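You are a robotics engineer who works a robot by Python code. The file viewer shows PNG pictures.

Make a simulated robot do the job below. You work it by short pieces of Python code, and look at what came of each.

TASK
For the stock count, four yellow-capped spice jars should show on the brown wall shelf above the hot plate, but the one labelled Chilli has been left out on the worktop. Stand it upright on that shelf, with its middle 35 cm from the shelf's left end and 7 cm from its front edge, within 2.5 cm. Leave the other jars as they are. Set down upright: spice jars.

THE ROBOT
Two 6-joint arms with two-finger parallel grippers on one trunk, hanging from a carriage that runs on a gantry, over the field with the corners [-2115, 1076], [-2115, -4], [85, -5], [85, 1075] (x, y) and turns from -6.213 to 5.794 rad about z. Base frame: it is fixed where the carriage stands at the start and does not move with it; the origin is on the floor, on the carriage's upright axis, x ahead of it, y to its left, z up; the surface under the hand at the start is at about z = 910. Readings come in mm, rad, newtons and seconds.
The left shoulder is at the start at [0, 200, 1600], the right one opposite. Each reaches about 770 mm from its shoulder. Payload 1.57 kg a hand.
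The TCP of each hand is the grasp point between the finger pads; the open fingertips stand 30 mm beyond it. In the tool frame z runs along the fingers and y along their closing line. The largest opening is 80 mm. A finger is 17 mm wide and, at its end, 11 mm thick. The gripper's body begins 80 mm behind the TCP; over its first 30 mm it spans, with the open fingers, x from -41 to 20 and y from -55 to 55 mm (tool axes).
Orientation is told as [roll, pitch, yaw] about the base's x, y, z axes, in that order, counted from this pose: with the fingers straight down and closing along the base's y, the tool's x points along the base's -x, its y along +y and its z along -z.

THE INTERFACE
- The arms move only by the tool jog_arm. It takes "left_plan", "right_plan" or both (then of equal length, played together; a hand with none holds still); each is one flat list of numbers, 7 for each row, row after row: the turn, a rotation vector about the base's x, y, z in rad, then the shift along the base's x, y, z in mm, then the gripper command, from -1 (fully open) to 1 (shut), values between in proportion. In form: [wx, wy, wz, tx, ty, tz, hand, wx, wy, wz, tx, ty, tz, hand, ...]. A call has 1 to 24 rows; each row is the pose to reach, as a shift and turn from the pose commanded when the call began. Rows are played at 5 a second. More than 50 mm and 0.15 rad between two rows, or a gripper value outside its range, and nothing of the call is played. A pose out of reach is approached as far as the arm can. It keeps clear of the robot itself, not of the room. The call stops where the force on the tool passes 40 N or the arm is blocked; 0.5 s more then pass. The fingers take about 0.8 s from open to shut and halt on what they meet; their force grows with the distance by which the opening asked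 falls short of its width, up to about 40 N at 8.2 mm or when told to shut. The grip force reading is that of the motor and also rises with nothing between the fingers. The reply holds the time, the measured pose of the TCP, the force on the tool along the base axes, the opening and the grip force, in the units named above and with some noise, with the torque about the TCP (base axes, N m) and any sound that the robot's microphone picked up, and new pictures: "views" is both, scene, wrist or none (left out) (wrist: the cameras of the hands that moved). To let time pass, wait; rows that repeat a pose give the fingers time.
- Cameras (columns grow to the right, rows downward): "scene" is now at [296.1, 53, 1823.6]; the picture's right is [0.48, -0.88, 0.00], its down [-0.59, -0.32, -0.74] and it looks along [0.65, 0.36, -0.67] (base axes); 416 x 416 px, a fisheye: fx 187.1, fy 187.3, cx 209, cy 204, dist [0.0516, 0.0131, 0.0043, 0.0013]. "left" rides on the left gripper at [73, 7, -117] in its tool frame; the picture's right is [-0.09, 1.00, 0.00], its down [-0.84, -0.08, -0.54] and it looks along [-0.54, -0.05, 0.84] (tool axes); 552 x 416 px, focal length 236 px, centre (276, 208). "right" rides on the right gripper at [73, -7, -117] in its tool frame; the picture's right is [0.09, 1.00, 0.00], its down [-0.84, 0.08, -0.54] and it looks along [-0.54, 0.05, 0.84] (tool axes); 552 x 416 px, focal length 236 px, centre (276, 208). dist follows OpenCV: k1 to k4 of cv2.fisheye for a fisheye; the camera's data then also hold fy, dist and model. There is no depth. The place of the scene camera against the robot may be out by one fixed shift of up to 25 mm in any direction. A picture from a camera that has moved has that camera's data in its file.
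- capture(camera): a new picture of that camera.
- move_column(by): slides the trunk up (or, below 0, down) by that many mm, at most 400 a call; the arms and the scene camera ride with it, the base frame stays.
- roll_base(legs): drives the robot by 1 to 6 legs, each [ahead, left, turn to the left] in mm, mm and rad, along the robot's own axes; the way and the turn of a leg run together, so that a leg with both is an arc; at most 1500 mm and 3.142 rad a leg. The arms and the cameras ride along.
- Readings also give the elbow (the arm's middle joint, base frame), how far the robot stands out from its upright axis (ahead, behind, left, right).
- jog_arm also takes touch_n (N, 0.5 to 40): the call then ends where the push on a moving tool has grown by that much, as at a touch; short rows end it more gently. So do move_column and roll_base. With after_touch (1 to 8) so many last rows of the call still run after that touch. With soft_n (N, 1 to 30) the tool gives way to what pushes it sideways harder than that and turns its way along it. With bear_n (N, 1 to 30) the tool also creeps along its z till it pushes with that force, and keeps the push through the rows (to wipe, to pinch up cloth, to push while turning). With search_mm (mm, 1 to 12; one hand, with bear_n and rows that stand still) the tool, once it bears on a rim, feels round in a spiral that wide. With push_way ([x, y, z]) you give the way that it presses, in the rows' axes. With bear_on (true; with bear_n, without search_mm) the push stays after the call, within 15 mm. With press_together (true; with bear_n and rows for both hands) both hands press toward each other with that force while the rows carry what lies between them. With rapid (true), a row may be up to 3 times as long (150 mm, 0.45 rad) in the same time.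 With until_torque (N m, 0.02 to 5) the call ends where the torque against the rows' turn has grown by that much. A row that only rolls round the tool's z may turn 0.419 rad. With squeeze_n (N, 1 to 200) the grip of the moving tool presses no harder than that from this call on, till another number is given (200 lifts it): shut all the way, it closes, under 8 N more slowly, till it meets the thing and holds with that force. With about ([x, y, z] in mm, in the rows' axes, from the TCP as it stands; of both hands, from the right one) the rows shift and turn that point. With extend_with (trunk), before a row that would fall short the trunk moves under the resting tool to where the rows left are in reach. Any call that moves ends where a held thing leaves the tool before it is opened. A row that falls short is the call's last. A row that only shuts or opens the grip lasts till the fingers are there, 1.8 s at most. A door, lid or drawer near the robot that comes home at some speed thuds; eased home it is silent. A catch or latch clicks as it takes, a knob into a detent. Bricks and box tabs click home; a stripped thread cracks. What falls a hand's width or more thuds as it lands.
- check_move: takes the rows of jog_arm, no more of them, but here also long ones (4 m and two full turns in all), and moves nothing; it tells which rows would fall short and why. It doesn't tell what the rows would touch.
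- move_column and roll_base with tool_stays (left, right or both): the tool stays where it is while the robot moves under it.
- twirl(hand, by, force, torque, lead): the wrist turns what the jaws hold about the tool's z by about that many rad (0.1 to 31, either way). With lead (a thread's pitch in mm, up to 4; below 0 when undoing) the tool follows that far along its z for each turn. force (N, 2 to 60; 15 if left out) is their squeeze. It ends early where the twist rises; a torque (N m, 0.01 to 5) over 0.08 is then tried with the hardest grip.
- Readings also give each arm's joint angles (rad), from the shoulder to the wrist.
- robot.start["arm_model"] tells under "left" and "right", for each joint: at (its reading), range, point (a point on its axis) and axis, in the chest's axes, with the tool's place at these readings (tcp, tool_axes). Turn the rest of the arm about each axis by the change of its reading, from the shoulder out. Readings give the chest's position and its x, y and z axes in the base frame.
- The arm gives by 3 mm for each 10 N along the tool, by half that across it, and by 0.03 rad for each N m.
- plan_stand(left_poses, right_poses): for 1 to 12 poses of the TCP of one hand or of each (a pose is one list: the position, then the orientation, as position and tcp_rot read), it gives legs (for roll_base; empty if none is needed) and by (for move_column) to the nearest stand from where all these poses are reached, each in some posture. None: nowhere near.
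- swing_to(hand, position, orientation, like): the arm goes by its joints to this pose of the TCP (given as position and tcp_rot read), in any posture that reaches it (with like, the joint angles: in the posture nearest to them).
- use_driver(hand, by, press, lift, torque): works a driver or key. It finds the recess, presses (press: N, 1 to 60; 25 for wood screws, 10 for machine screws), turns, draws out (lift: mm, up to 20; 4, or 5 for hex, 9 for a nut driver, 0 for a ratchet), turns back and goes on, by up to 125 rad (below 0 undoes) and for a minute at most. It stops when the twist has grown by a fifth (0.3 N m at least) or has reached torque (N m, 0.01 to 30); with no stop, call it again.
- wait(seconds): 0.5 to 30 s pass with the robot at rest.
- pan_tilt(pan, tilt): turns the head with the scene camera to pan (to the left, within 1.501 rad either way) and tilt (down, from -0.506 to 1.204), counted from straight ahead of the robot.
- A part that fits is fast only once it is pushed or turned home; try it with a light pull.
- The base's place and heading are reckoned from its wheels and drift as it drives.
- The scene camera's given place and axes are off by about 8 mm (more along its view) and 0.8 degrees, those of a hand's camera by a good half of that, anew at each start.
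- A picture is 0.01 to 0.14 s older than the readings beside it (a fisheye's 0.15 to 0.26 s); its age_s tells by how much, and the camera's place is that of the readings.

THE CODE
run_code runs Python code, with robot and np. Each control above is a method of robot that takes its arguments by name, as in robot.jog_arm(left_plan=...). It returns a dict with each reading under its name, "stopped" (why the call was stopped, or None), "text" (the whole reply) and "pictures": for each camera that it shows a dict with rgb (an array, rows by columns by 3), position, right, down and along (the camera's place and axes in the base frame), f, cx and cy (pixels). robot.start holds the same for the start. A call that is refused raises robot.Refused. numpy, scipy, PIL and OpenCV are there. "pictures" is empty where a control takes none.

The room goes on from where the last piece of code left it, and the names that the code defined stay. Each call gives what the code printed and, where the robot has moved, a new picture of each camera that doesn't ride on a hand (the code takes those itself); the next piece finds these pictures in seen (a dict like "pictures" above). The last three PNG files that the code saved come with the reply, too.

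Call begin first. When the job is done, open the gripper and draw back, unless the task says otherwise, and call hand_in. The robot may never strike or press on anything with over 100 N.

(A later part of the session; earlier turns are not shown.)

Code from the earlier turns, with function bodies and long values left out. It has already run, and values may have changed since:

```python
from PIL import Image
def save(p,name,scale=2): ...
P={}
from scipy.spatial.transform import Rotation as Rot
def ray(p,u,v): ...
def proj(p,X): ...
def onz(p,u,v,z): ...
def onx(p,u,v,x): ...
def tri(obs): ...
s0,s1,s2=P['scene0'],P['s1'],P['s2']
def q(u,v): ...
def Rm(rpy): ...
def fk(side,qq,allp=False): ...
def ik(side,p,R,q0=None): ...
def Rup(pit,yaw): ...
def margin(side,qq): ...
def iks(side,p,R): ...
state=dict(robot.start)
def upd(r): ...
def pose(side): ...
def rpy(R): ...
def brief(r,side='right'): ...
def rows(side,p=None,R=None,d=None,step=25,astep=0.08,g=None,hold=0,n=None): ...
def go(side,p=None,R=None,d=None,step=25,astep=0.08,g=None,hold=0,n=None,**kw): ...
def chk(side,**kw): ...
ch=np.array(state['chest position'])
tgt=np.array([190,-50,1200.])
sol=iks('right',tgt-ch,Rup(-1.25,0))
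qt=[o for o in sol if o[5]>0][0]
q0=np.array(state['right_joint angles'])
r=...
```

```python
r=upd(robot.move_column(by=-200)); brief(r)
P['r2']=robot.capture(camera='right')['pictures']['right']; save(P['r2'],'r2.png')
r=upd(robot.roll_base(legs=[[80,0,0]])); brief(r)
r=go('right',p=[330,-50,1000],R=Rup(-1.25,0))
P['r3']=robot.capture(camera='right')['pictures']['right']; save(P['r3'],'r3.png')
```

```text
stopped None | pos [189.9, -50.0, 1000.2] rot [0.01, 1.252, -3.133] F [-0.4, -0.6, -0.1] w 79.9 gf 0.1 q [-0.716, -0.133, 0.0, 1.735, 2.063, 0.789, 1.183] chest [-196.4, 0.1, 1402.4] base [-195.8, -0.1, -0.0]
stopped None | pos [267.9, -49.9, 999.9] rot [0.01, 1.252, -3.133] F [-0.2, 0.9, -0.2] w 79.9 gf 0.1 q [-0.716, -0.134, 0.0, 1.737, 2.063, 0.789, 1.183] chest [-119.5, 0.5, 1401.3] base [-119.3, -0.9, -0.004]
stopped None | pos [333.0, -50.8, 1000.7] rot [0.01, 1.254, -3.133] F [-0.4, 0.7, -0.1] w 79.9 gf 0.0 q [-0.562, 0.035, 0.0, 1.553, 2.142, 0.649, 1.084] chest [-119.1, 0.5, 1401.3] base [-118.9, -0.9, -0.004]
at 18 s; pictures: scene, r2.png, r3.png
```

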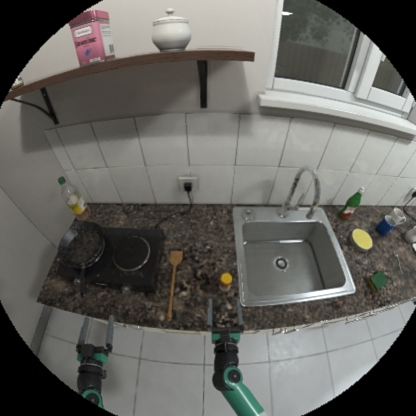

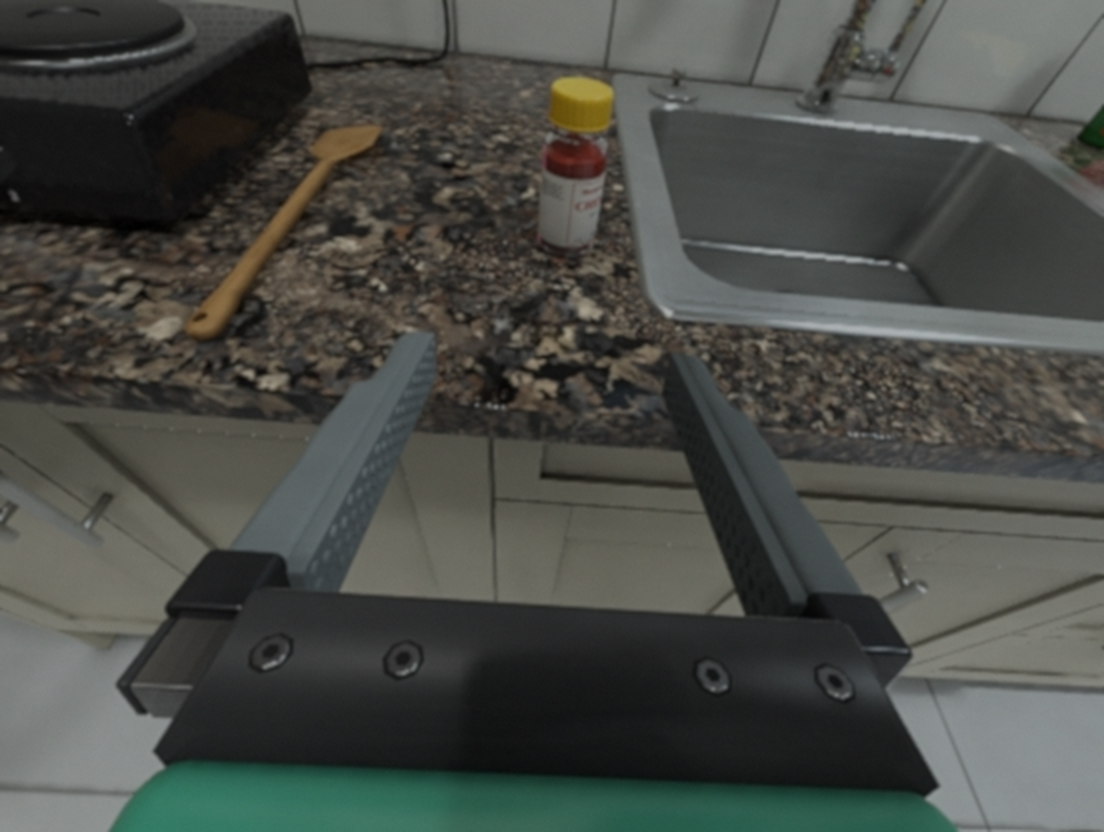

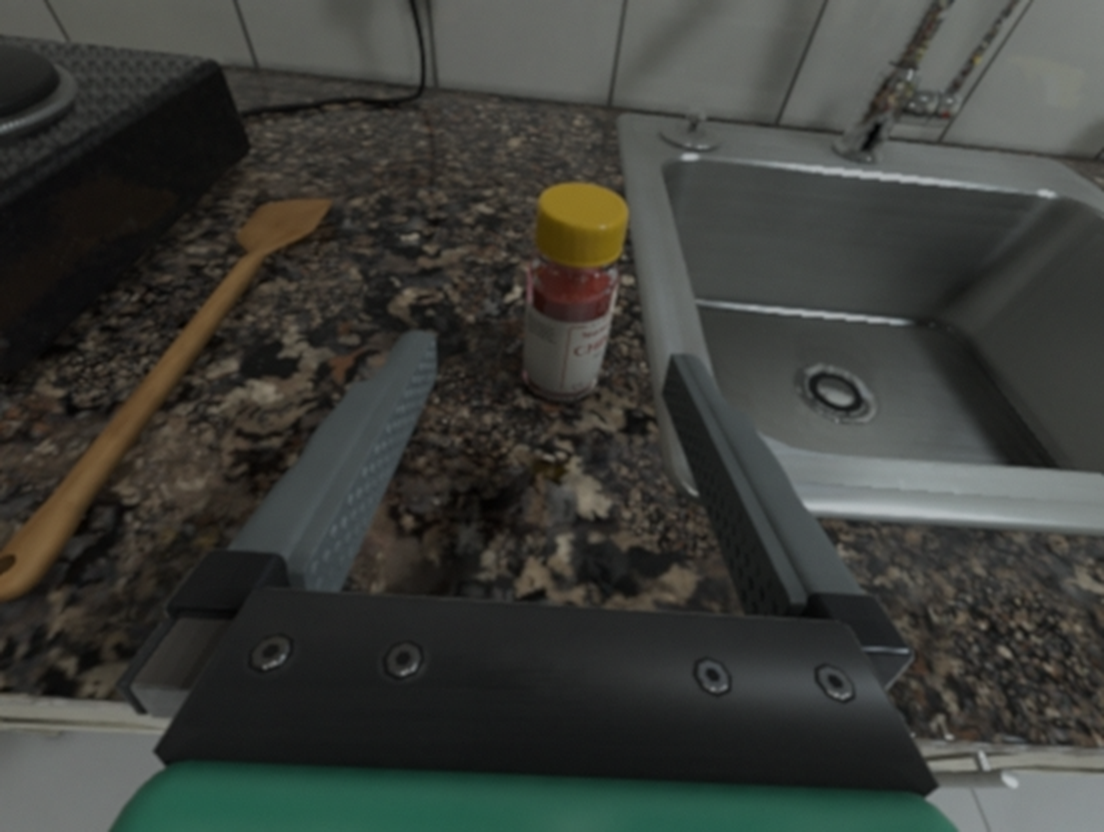

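```python
def crop(p,box,name,sc=8):
    im=Image.fromarray(p['rgb'].astype(np.uint8)).crop(box)
    im=im.resize((im.width*sc,im.height*sc),Image.BICUBIC); im.save(name)
def h(u,v): return ((u+.5)/2-.5,(v+.5)/2-.5)
crop(P['r3'],(240,80,340,215),'c3.png')
X,e=tri([(P['r1'],*h(554,335)),(P['r2'],*h(582,88)),(P['r3'],*h(583,204))]); print('cap top',X,e)
print('cap edges',onz(P['r3'],*h(538,204),X[2]),onz(P['r3'],*h(628,210),X[2]))
print('base front',onz(P['r3'],*h(560,402),910),onz(P['r2'],*h(565,254),910),onz(P['r1'],*h(546,420),910))
print('body',onx(P['r3'],*h(526,310),X[0]),onx(P['r3'],*h(613,316),X[0]))
print('spatula tip',tri([(P['r2'],*h(381,127)),(P['r3'],*h(331,202)),(P['r1'],*h(413,299))]))
```

```text
cap top [ 439.61  -59.48 1009.83] [array([-0.5, -0. ]), array([0.7, 0.2]), array([ 0.2, -0.1])]
cap edges [ 435.54  -40.55 1009.83] [ 438.24  -78.31 1009.83]
base front [415.38 -60.36 910.  ] [417.52 -59.67 910.  ] [416.51 -61.55 910.  ]
body [439.61 -38.1  951.71] [439.61 -82.99 952.88]
spatula tip (array([591.8 , 117.37, 916.1 ]), [array([0.8, 0.2]), array([-0. , -0.4]), array([-0.5,  0.2])])
at 18 s; pictures: c3.png
```

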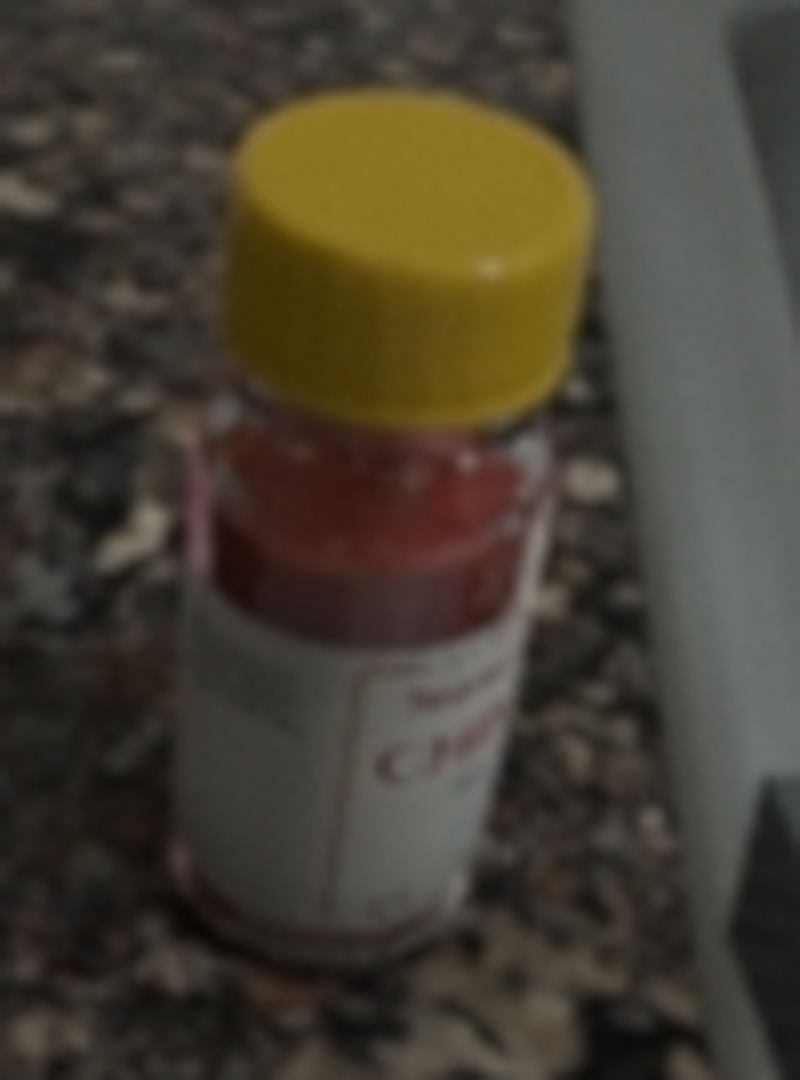

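```python
chk('right',p=[438,-60,964],R=Rup(-1.25,0))
r=go('right',p=[365,-60,980],R=Rup(-1.25,0))
P['r4']=robot.capture(camera='right')['pictures']['right']; save(P['r4'],'r4.png')
r=go('right',p=[438,-60,964],step=12,touch_n=4)
P['r5']=robot.capture(camera='right')['pictures']['right']; save(P['r5'],'r5.png')
```

```text
every row is in reach
stopped None | pos [362.5, -59.9, 978.0] rot [-0.018, 1.243, 3.124] F [-0.3, 0.7, -0.6] w 79.9 gf 0.0 q [-0.482, 0.124, 0.0, 1.36, 2.082, 0.527, 1.168] chest [-119.0, 0.5, 1401.3] base [-118.9, -0.9, -0.004]
stopped None | pos [438.5, -58.9, 964.2] rot [-0.016, 1.244, 3.127] F [-0.9, -0.4, -0.1] w 79.9 gf 0.1 q [-0.389, 0.424, 0.0, 0.848, 1.705, 0.37, 1.562] chest [-118.2, -0.3, 1402.1] base [-118.9, -0.9, -0.004]
at 22 s; pictures: scene, r4.png, r5.png
```

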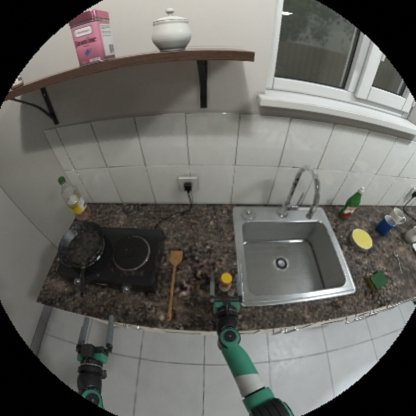

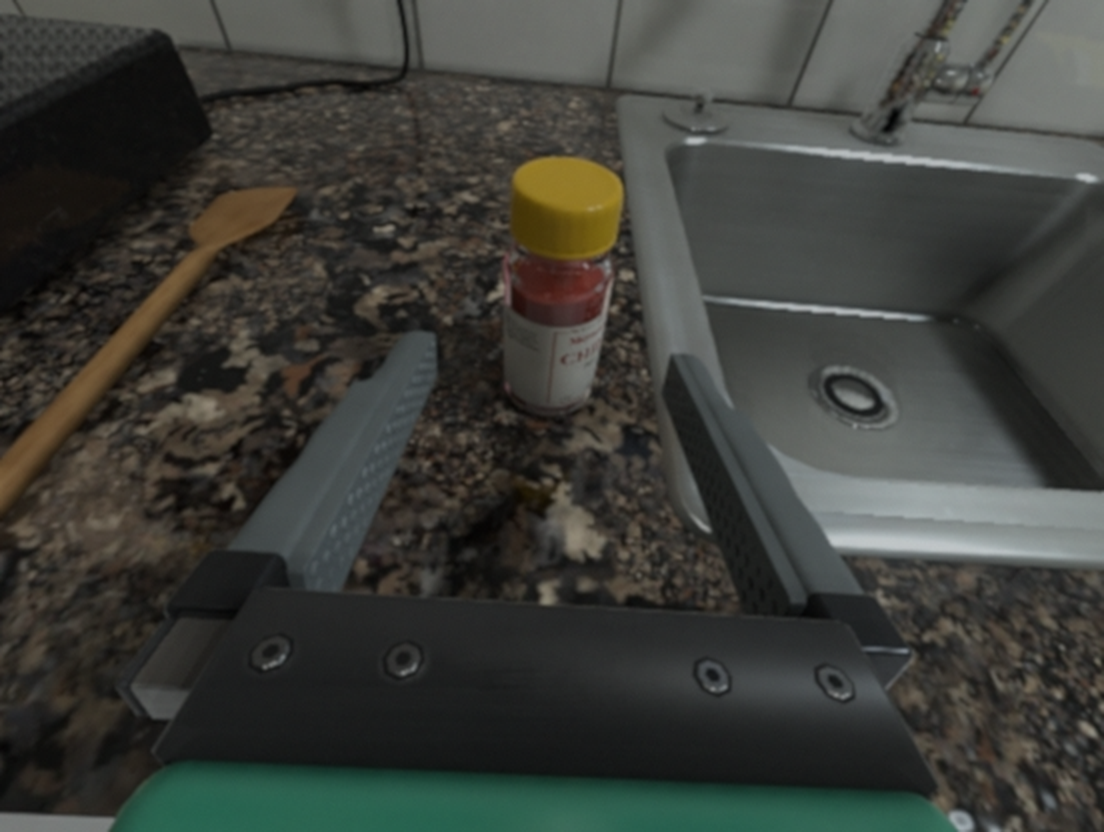

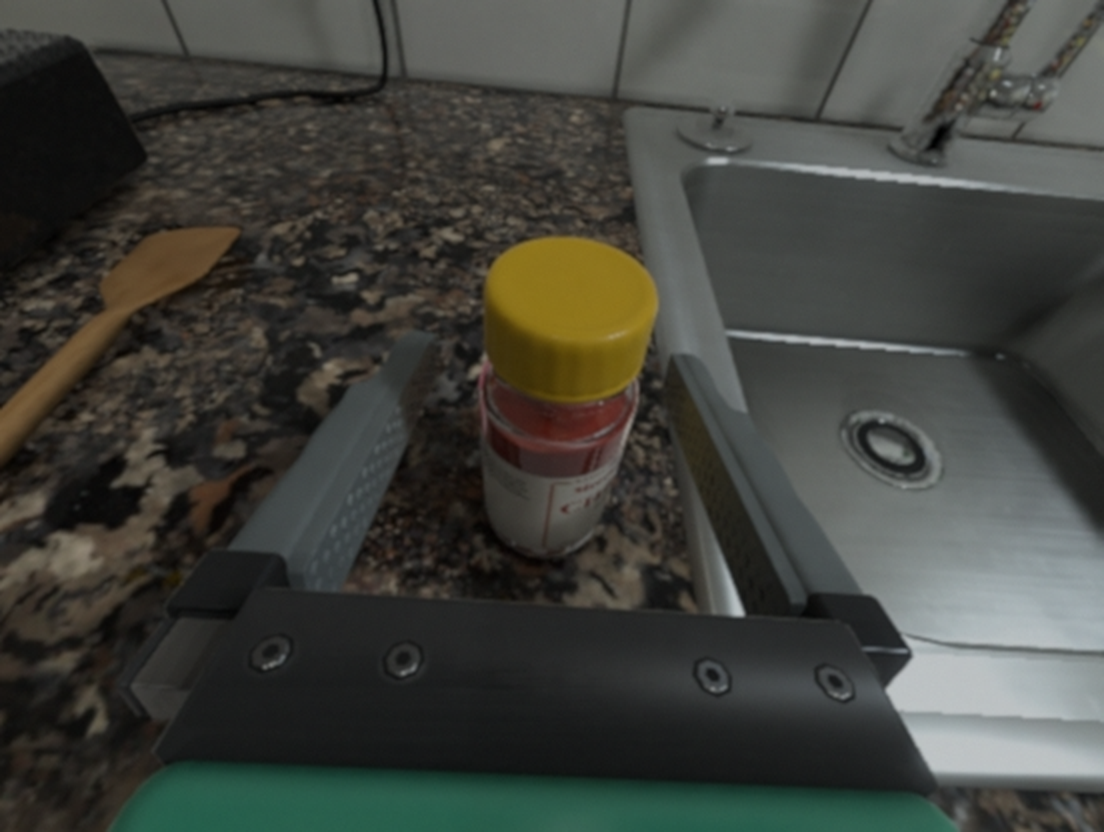

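```python
X,e=tri([(P['r3'],*h(583,204)),(P['r4'],*h(567,181)),(P['r5'],*h(571,285))]); print('cap top',X,e)
print(onz(P['r5'],*h(571,285),1010))
p,R=pose('right')
print('tips mid pixel',proj(P['r5'],[p+R@[0,40,30],p+R@[0,-40,30],p])*2)
F0=robot.wait(seconds=0.5); print(F0['right_contact_force'])
r=go('right',d=[0,-1.5,0],n=1)
r=go('right',d=[0,0,0],g=1.,n=1,hold=5,squeeze_n=22)
Gp,GR=pose('right')
P['r6']=robot.capture(camera='right')['pictures']['right']; save(P['r6'],'r6.png')
```

```text
cap top [ 432.17  -58.03 1013.04] [array([-0.9,  0.4]), array([ 0.5, -0.6]), array([0.9, 0.2])]
[ 436.46  -57.97 1010.  ]
tips mid pixel [[668.2  373.98]
 [440.13 354.69]
 [556.1  410.16]]
[0.3, 0.6, 0.0]
stopped None | pos [439.0, -60.7, 966.3] rot [-0.016, 1.245, 3.123] F [0.4, 0.0, 0.6] w 79.9 gf 0.0 q [-0.384, 0.424, 0.0, 0.846, 1.709, 0.365, 1.559] chest [-118.3, -0.3, 1402.1] base [-118.9, -0.9, -0.004]
stopped None | pos [439.0, -60.7, 966.2] rot [-0.011, 1.243, 3.131] F [0.1, -0.3, -0.3] w 42.2 gf 20.3 q [-0.384, 0.424, 0.0, 0.846, 1.709, 0.367, 1.557] chest [-118.2, -0.3, 1402.1] base [-118.9, -0.9, -0.004]
at 27 s; pictures: scene, r6.png
```

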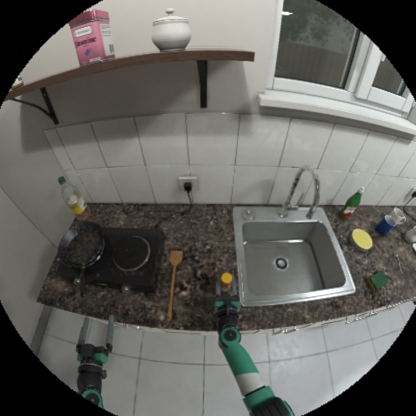

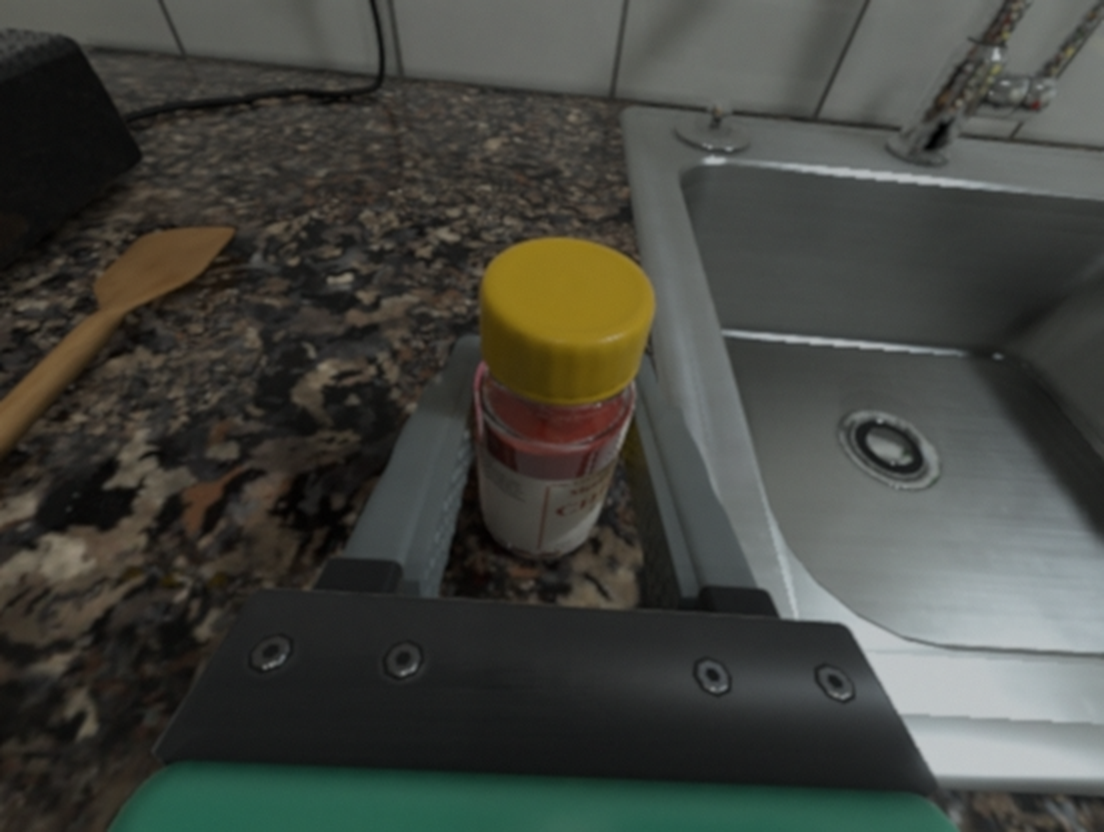

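```python
r=go('right',d=[0,0,50],step=10)
print(robot.wait(seconds=0.5)['right_contact_force'])
r=go('right',d=[-40,30,80],step=20)
P['r7']=robot.capture(camera='right')['pictures']['right']; save(P['r7'],'r7.png')
qq=np.array(state['right_joint angles'])
for pt in [(520,0,-300),(520,50,-200),(520,50,-100),(520,50,0),(520,50,70),(580,50,70),(650,50,70),(650,50,20)]:
    qq,e=ik('right',np.array(pt,float),GR,qq); print(pt,qq,round(e,1),round(margin('right',qq),2))
```

```text
stopped None | pos [438.3, -60.1, 1015.8] rot [-0.015, 1.249, 3.126] F [0.2, 0.2, -1.6] w 42.2 gf 19.7 q [-0.386, 0.349, 0.0, 1.19, 2.251, 0.476, 0.963] chest [-118.3, -0.3, 1402.1] base [-118.9, -0.9, -0.004]
[-0.1, 0.0, -0.8]
stopped None | pos [395.7, -30.7, 1094.5] rot [-0.016, 1.247, 3.126] F [1.0, 0.1, -0.9] w 42.2 gf 20.0 q [-0.511, 0.269, 0.0, 1.651, 2.468, 0.836, 0.672] chest [-118.3, -0.3, 1402.1] base [-118.9, -0.9, -0.004]
(520, 0, -300) [-0.58  0.34  0.    1.57  2.4   0.87  0.74] 0.0 0.46
(520, 50, -200) [-0.68  0.55  0.    1.66  2.43  1.16  0.59] 0.0 0.43
(520, 50, -100) [-0.68  0.75  0.    1.77  2.49  1.4   0.39] 0.0 0.37
(520, 50, 0) [-0.68  1.01  0.    1.74  2.5   1.59  0.25] 0.0 0.36
(520, 50, 70) [-0.68  1.22  0.    1.63  2.5   1.67  0.19] 0.0 0.34
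(580, 50, 70) [-0.6   1.3   0.    1.33  2.58  1.47  0.28] 0.0 0.28
(650, 50, 70) [-0.52  1.5   0.    0.79  2.6   1.15  0.42] 0.0 0.26
(650, 50, 20) [-0.52  1.35  0.    0.93  2.6   1.14  0.43] 0.0 0.26
at 30 s; pictures: scene, r7.png
```

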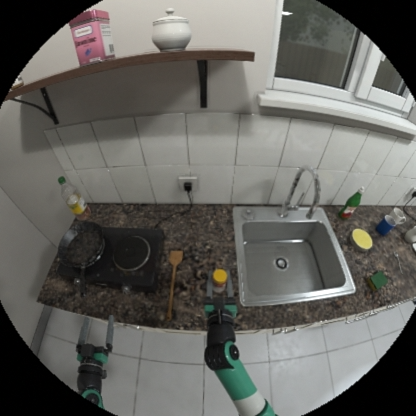

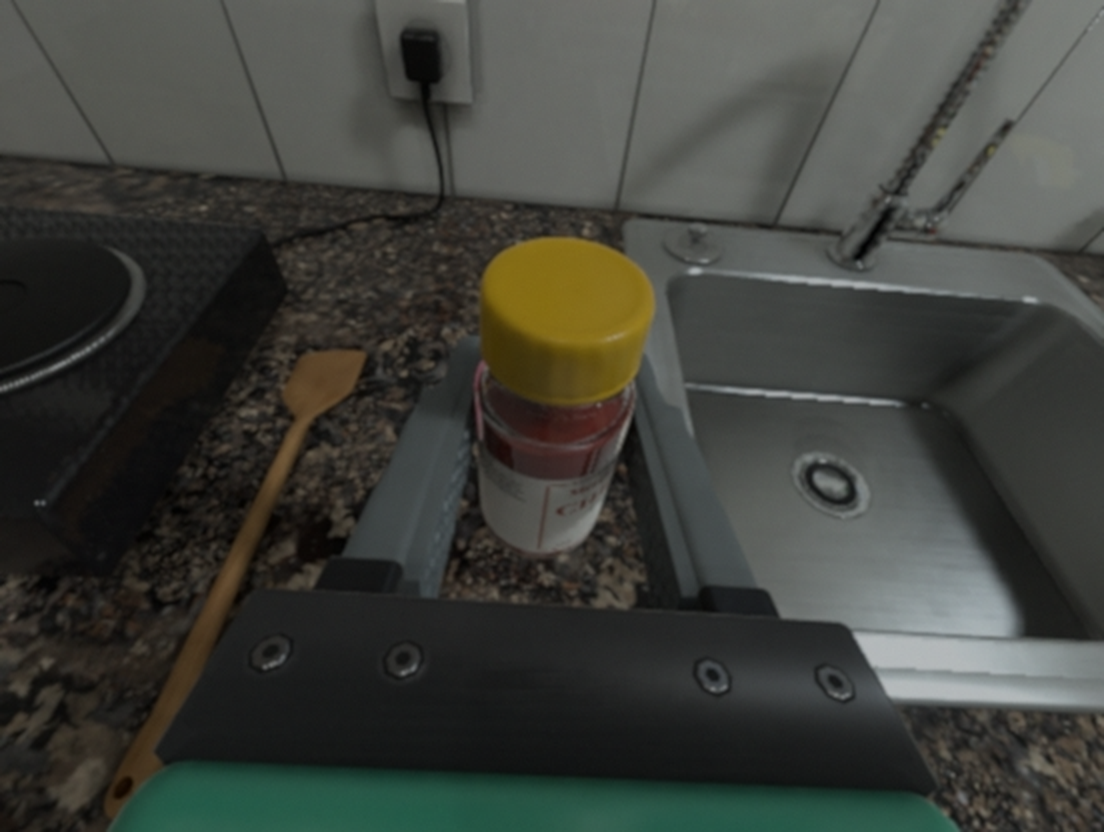

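```python
r=upd(robot.move_column(by=225)); brief(r); print(r['trunk travel left (down, up)'])
r=upd(robot.pan_tilt(pan=0.3,tilt=0.45)); P['s4']=r['pictures']['scene']; save(P['s4'],'s4.png',3)
r=upd(robot.roll_base(legs=[[0,500,0]])); brief(r)
r=upd(robot.pan_tilt(pan=0.0,tilt=0.45)); P['s5']=r['pictures']['scene']; save(P['s5'],'s5.png',3)
print(r['left_position'])
```

```text
stopped None | pos [397.2, -29.9, 1320.4] rot [-0.018, 1.247, 3.126] F [-0.1, -0.3, -1.3] w 42.2 gf 19.7 q [-0.511, 0.269, 0.0, 1.658, 2.473, 0.845, 0.665] chest [-117.0, -1.1, 1624.0] base [-118.9, -0.9, -0.004]
[-626.0, 10.0]
stopped None | pos [395.6, 463.8, 1320.4] rot [-0.016, 1.248, 3.126] F [-0.7, -0.4, -1.5] w 42.2 gf 19.8 q [-0.511, 0.271, 0.0, 1.658, 2.475, 0.845, 0.663] chest [-117.1, 493.6, 1623.8] base [-115.3, 490.2, -0.006]
[229.5, 843.6, 1266.8]
at 39 s; pictures: scene, s4.png, s5.png
```

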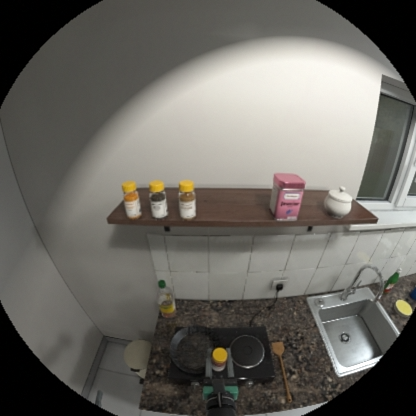

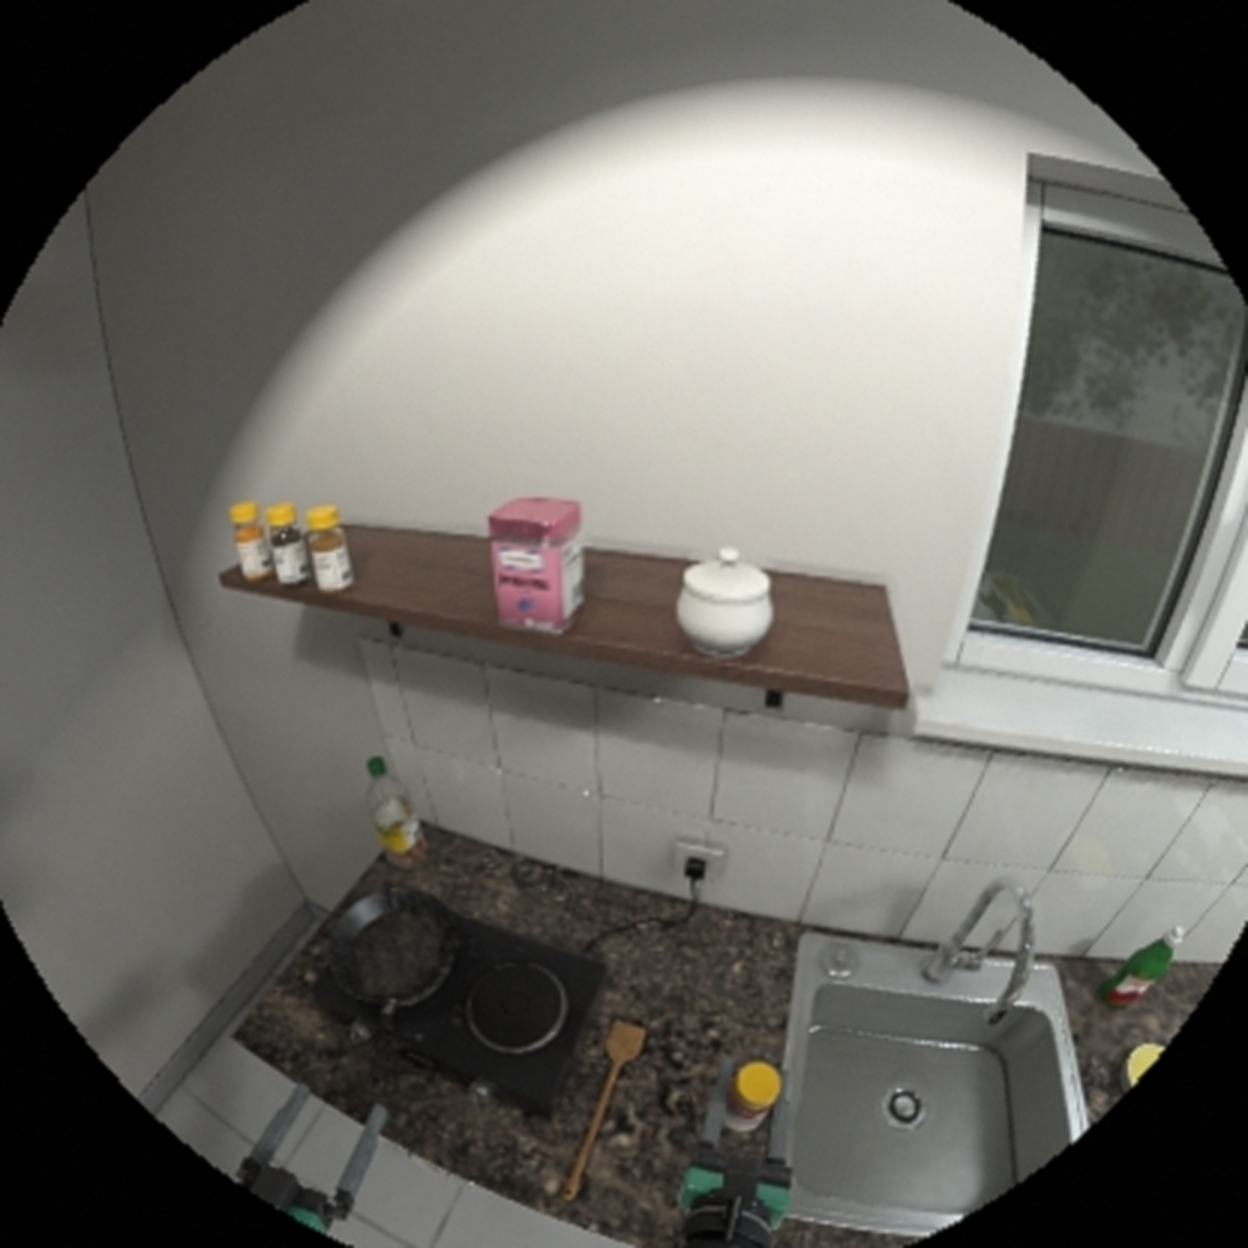

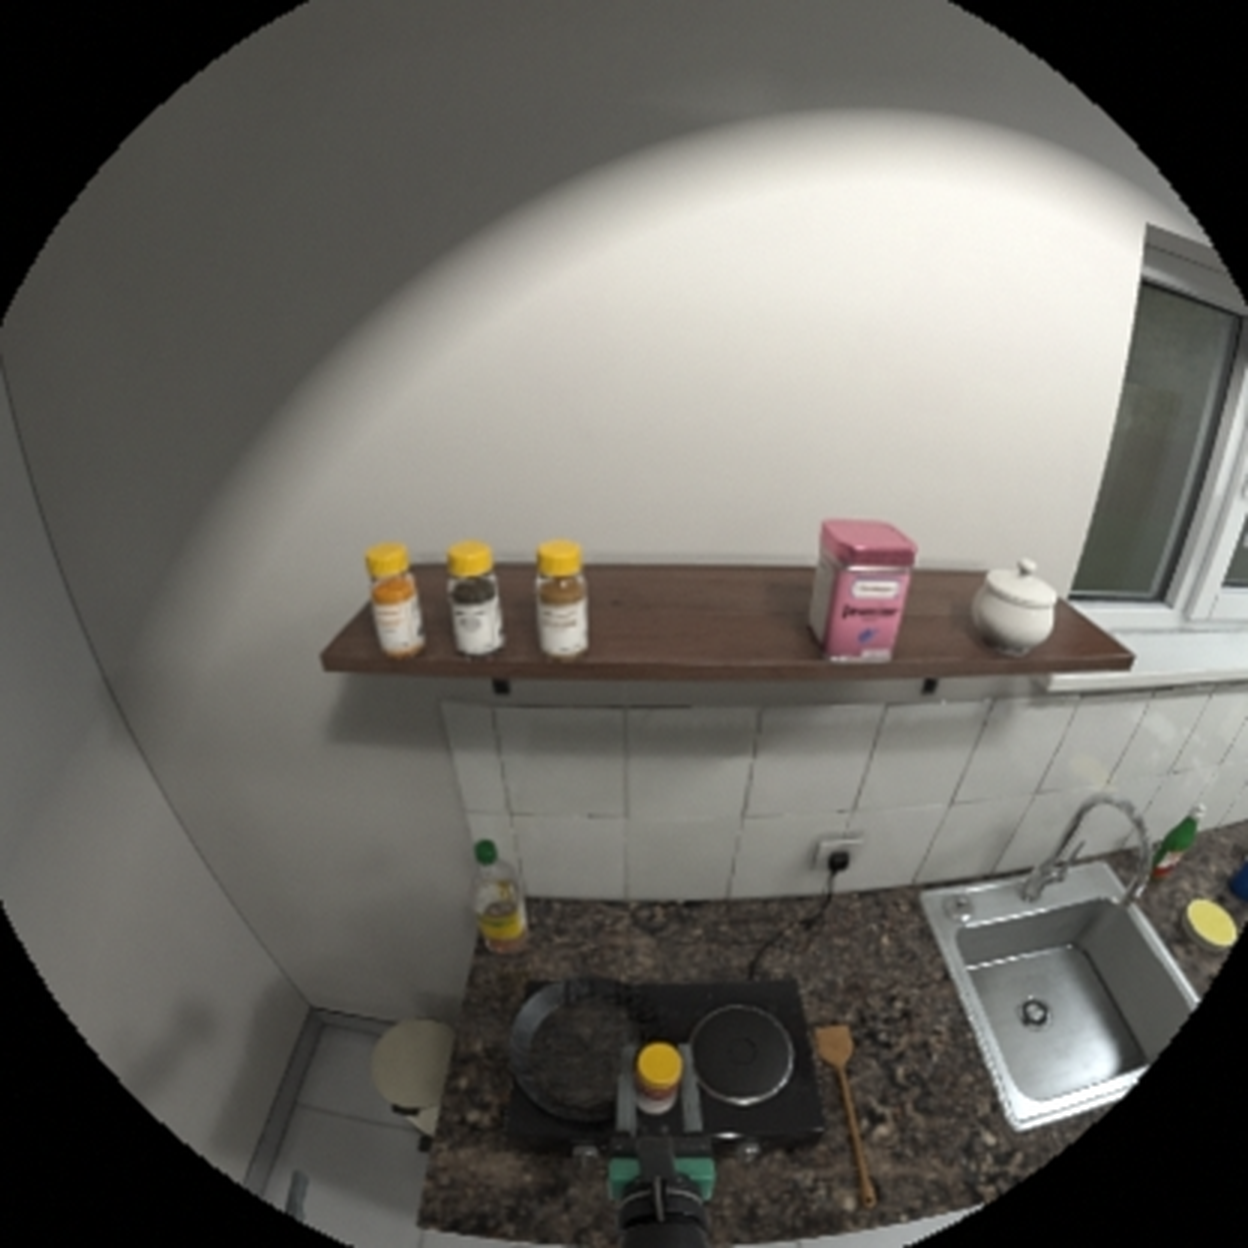

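```python
s4,s5=P['s4'],P['s5']
print('FL',tri([(s4,*q(220,574)),(s5,*q(321,654)),(s1,*q(519,491)),(s0,*q(266,394))]))
print('FL',tri([(s4,*q(220,574)),(s5,*q(321,654))]))
print('FR',tri([(s4,*q(908,692)),(s5,*q(1134,656))]))
print('FR',tri([(s4,*q(908,692)),(s5,*q(1134,656)),(s2,*q(762,476)),(s0,*q(1060,615))]))
for a,b in [((244,507),(388,551)),((282,508),(470,549)),((322,511),(559,548))]:
    print('cap',tri([(s4,*q(*a)),(s5,*q(*b))]))
print('pot knob',tri([(s4,*q(729,553)),(s5,*q(1026,566))]))
crop(s5,(95,170,215,240),'c5.png',10)
crop(s4,(60,155,140,210),'c4.png',12)
```

```text
FL (array([ 641.43,  796.56, 1624.58]), [array([-0.7,  1.4]), array([-0. ,  0.4]), array([1.8, 0.4]), array([-1.2, -1.8])])
FL (array([ 646.78,  798.77, 1625.92]), [array([-0.1,  0.6]), array([ 0. , -0.9])])
FR (array([ 633.5 ,  -85.32, 1620.95]), [array([-0. ,  0.3]), array([ 0. , -0.3])])
FR (array([ 634.48,  -88.04, 1617.5 ]), [array([0.6, 1.4]), array([-0. ,  0.5]), array([-1.6, -1. ]), array([ 1.2, -1.1])])
cap (array([ 656.2 ,  708.81, 1727.23]), [array([-0. ,  0.6]), array([-0. , -0.9])])
cap (array([ 660.72,  632.84, 1726.16]), [array([-0.1,  0.7]), array([-0., -1.])])
cap (array([ 657.18,  553.61, 1726.6 ]), [array([-0.1,  0.6]), array([ 0. , -0.8])])
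pot knob (array([ 670.23,   88.65, 1712.83]), [array([-0.1,  0.9]), array([ 0.1, -0.8])])
at 39 s; pictures: c5.png, c4.png
```

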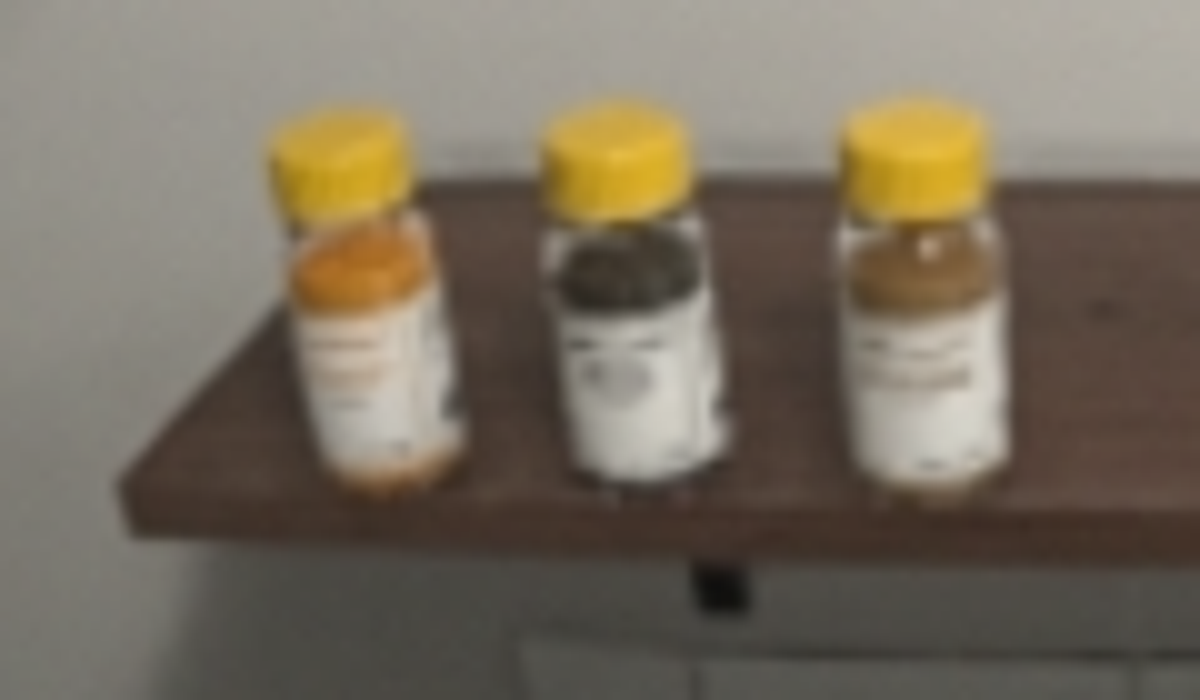

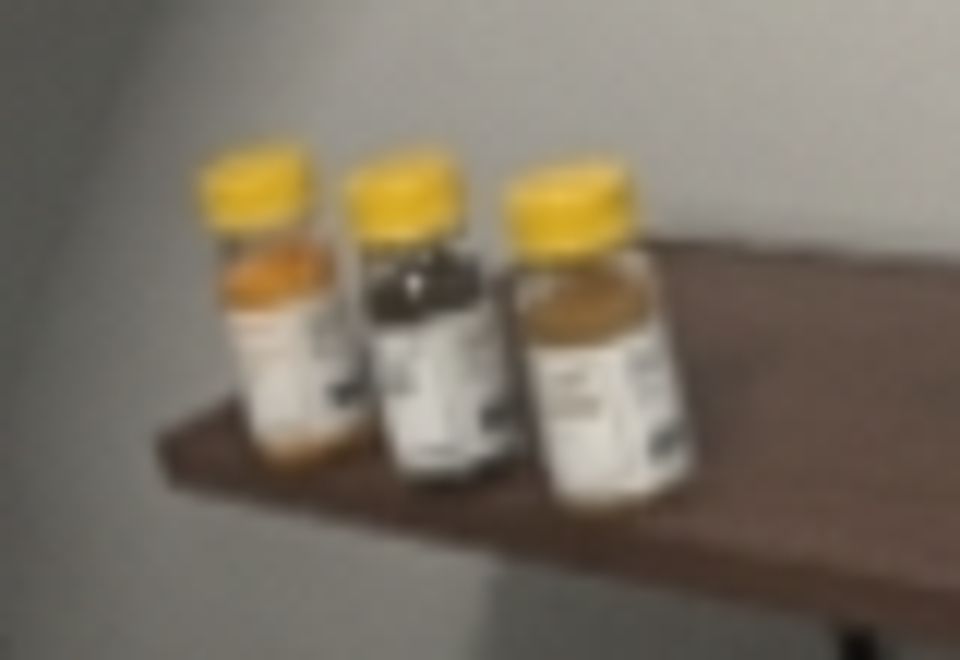

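```python
def Rg(yaw): return Rot.from_euler('z',yaw).as_matrix()@GR
ch=np.array(state['chest position'])
for yaw in [0,-0.15,-0.25]:
    qq=np.array(state['right_joint angles'])
    print('yaw',yaw)
    for pt in [(520,-30,-300),(520,-30,-100),(520,-30,90),(580,-30,90),(640,-30,90),(640,-30,50)]:
        qq,e=ik('right',np.array(pt,float),Rg(yaw),qq); print('  ',pt,qq,round(e,1),round(margin('right',qq),2))
chk('right',p=[420,465,1715],R=Rg(-0.15))
```

```text
yaw 0
   (520, -30, -300) [-0.5   0.29  0.    1.65  2.49  0.85  0.65] 0.0 0.37
   (520, -30, -100) [-0.5   0.66  0.    2.    2.66  1.47  0.23] 0.0 0.2
   (520, -30, 90) [-0.5   1.23  0.    1.82  2.65  1.82  0.05] 0.0 0.19
   (580, -30, 90) [-0.43  1.29  0.    1.54  2.73  1.61  0.13] 0.0 0.13
   (640, -30, 90) [-0.38  1.4   0.    1.17  2.78  1.36  0.21] 0.0 0.08
   (640, -30, 50) [-0.38  1.28  0.    1.26  2.78  1.34  0.22] 0.0 0.09
yaw -0.15
   (520, -30, -300) [-0.58  0.35  0.    1.55  2.28  0.97  0.87] 0.0 0.59
   (520, -30, -100) [-0.58  0.69  0.    1.91  2.46  1.48  0.35] 0.0 0.4
   (520, -30, 90) [-0.58  1.25  0.    1.73  2.44  1.77  0.11] 0.0 0.23
   (580, -30, 90) [-0.5   1.32  0.    1.44  2.53  1.59  0.23] 0.0 0.33
   (640, -30, 90) [-0.44  1.45  0.    1.04  2.57  1.35  0.36] 0.0 0.29
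   (640, -30, 50) [-0.44  1.33  0.    1.15  2.57  1.33  0.37] 0.0 0.29
yaw -0.25
   (520, -30, -300) [-0.62  0.4   0.    1.47  2.17  1.06  0.99] 0.0 0.7
   (520, -30, -100) [-0.62  0.73  0.    1.83  2.33  1.5   0.44] 0.0 0.51
   (520, -30, 90) [-0.62  1.27  0.    1.65  2.32  1.75  0.18] 0.0 0.26
   (580, -30, 90) [-0.54  1.35  0.    1.35  2.41  1.57  0.31] 0.0 0.44
   (640, -30, 90) [-0.47  1.5   0.    0.91  2.44  1.33  0.48] 0.0 0.42
   (640, -30, 50) [-0.47  1.37  0.    1.03  2.44  1.32  0.48] 0.0 0.42
every row is in reach
at 39 s; pictures: scene
```

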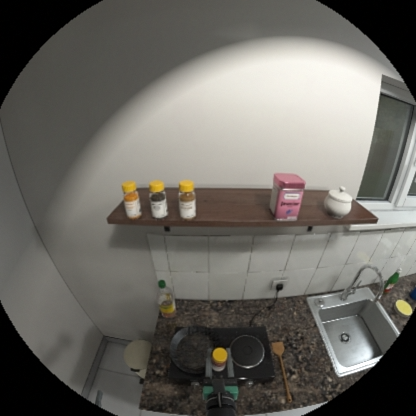

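```python
r=go('right',p=[465,455,1560],R=Rg(-0.15),step=20)
P['r8']=robot.capture(camera='right')['pictures']['right']; save(P['r8'],'r8.png')
chk('right',p=[480,455,1715],R=Rg(-0.15))
r=go('right',p=[480,455,1715],R=Rg(-0.15),step=15)
P['r9']=robot.capture(camera='right')['pictures']['right']; save(P['r9'],'r9.png')
```

```text
stopped None | pos [467.3, 454.5, 1559.1] rot [-0.015, 1.238, 2.983] F [0.6, 0.0, -1.4] w 42.2 gf 19.2 q [-0.469, 0.894, 0.0, 1.632, 2.553, 1.389, 0.351] chest [-117.1, 494.0, 1623.7] base [-115.4, 490.6, -0.006]
every row is in reach
stopped None | pos [479.0, 455.1, 1717.6] rot [-0.018, 1.249, 2.97] F [-0.2, 1.5, -1.4] w 42.2 gf 19.5 q [-0.463, 1.34, 0.0, 1.37, 2.562, 1.536, 0.25] chest [-117.1, 494.0, 1623.7] base [-115.4, 490.6, -0.006]
at 45 s; pictures: scene, r8.png, r9.png
```

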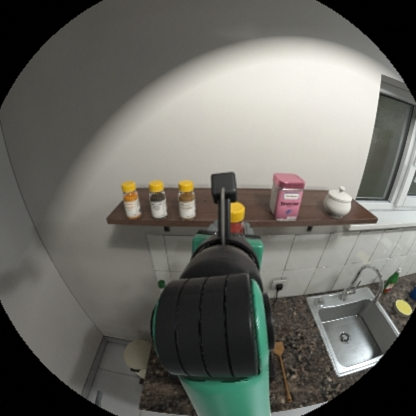

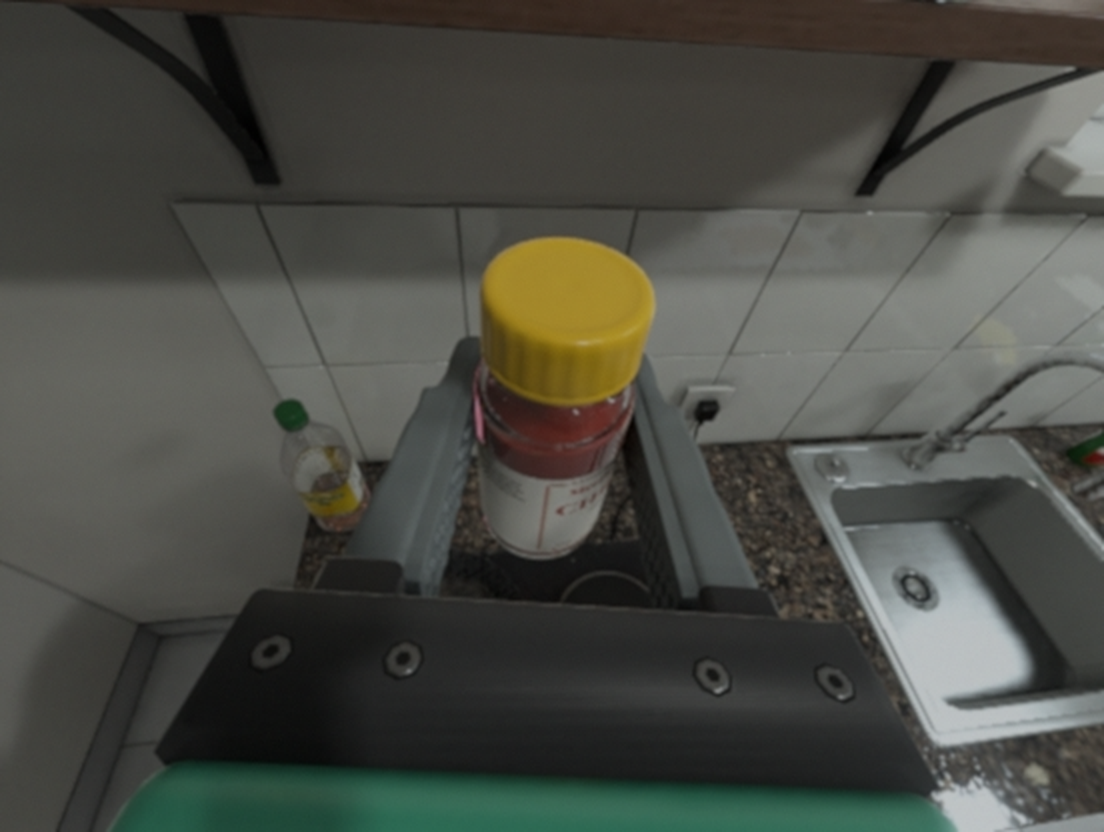

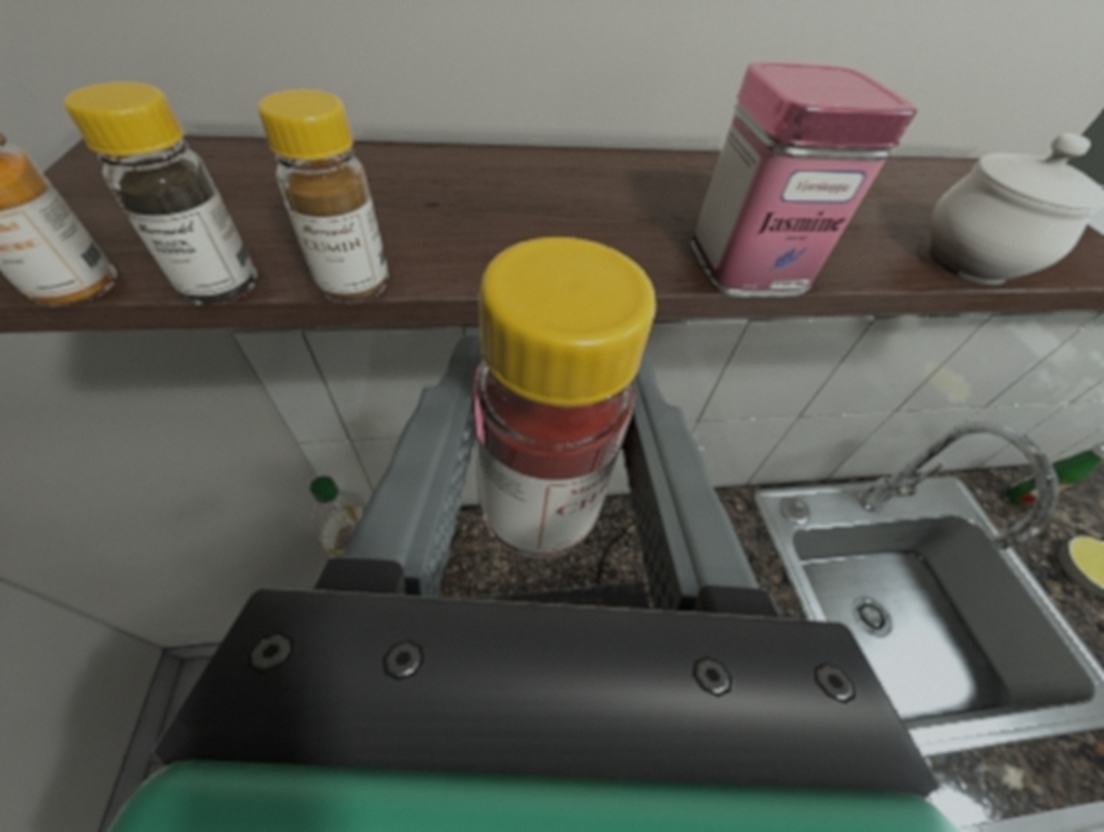

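```python
ch=np.array(state['chest position'])
qq=np.array(state['right_joint angles'])
for pt,yaw in [((470,610,1715),0.08),((470,660,1690),0.15)]:
    qq,e=ik('right',np.array(pt,float)-ch,Rg(yaw),qq); print('  ',pt,qq,round(e,1),round(margin('right',qq),2))
chk('right',p=[470,610,1715],R=Rg(0.08))
r=go('right',p=[470,610,1715],R=Rg(0.08),step=15,hold=2)
P['r10']=robot.capture(camera='right')['pictures']['right']; save(P['r10'],'r10.png')
chk('right',p=[470,660,1640],R=Rg(0.15))
r=go('right',p=[470,660,1640],R=Rg(0.15),step=15,hold=2)
P['r11']=robot.capture(camera='right')['pictures']['right']; save(P['r11'],'r11.png')
```

```text
(470, 610, 1715) [-0.67  1.47  0.    0.99  2.57  1.32  0.38] 0.0 0.3
   (470, 660, 1690) [-0.72  1.49  0.    0.81  2.55  1.18  0.46] 0.0 0.31
every row is in reach
stopped None | pos [469.4, 608.5, 1712.1] rot [-0.003, 1.242, -3.064] F [1.0, -0.3, -2.6] w 42.2 gf 19.8 q [-0.67, 1.456, 0.0, 1.011, 2.567, 1.326, 0.368] chest [-117.1, 494.0, 1623.8] base [-115.3, 490.6, -0.006]
every row is in reach
stopped None | pos [469.8, 662.2, 1639.2] rot [-0.004, 1.246, -2.999] F [0.0, -0.2, -1.4] w 42.2 gf 20.0 q [-0.728, 1.339, 0.0, 0.929, 2.536, 1.157, 0.48] chest [-117.1, 494.0, 1623.8] base [-115.3, 490.6, -0.006]
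at 49 s; pictures: scene, r10.png, r11.png
```

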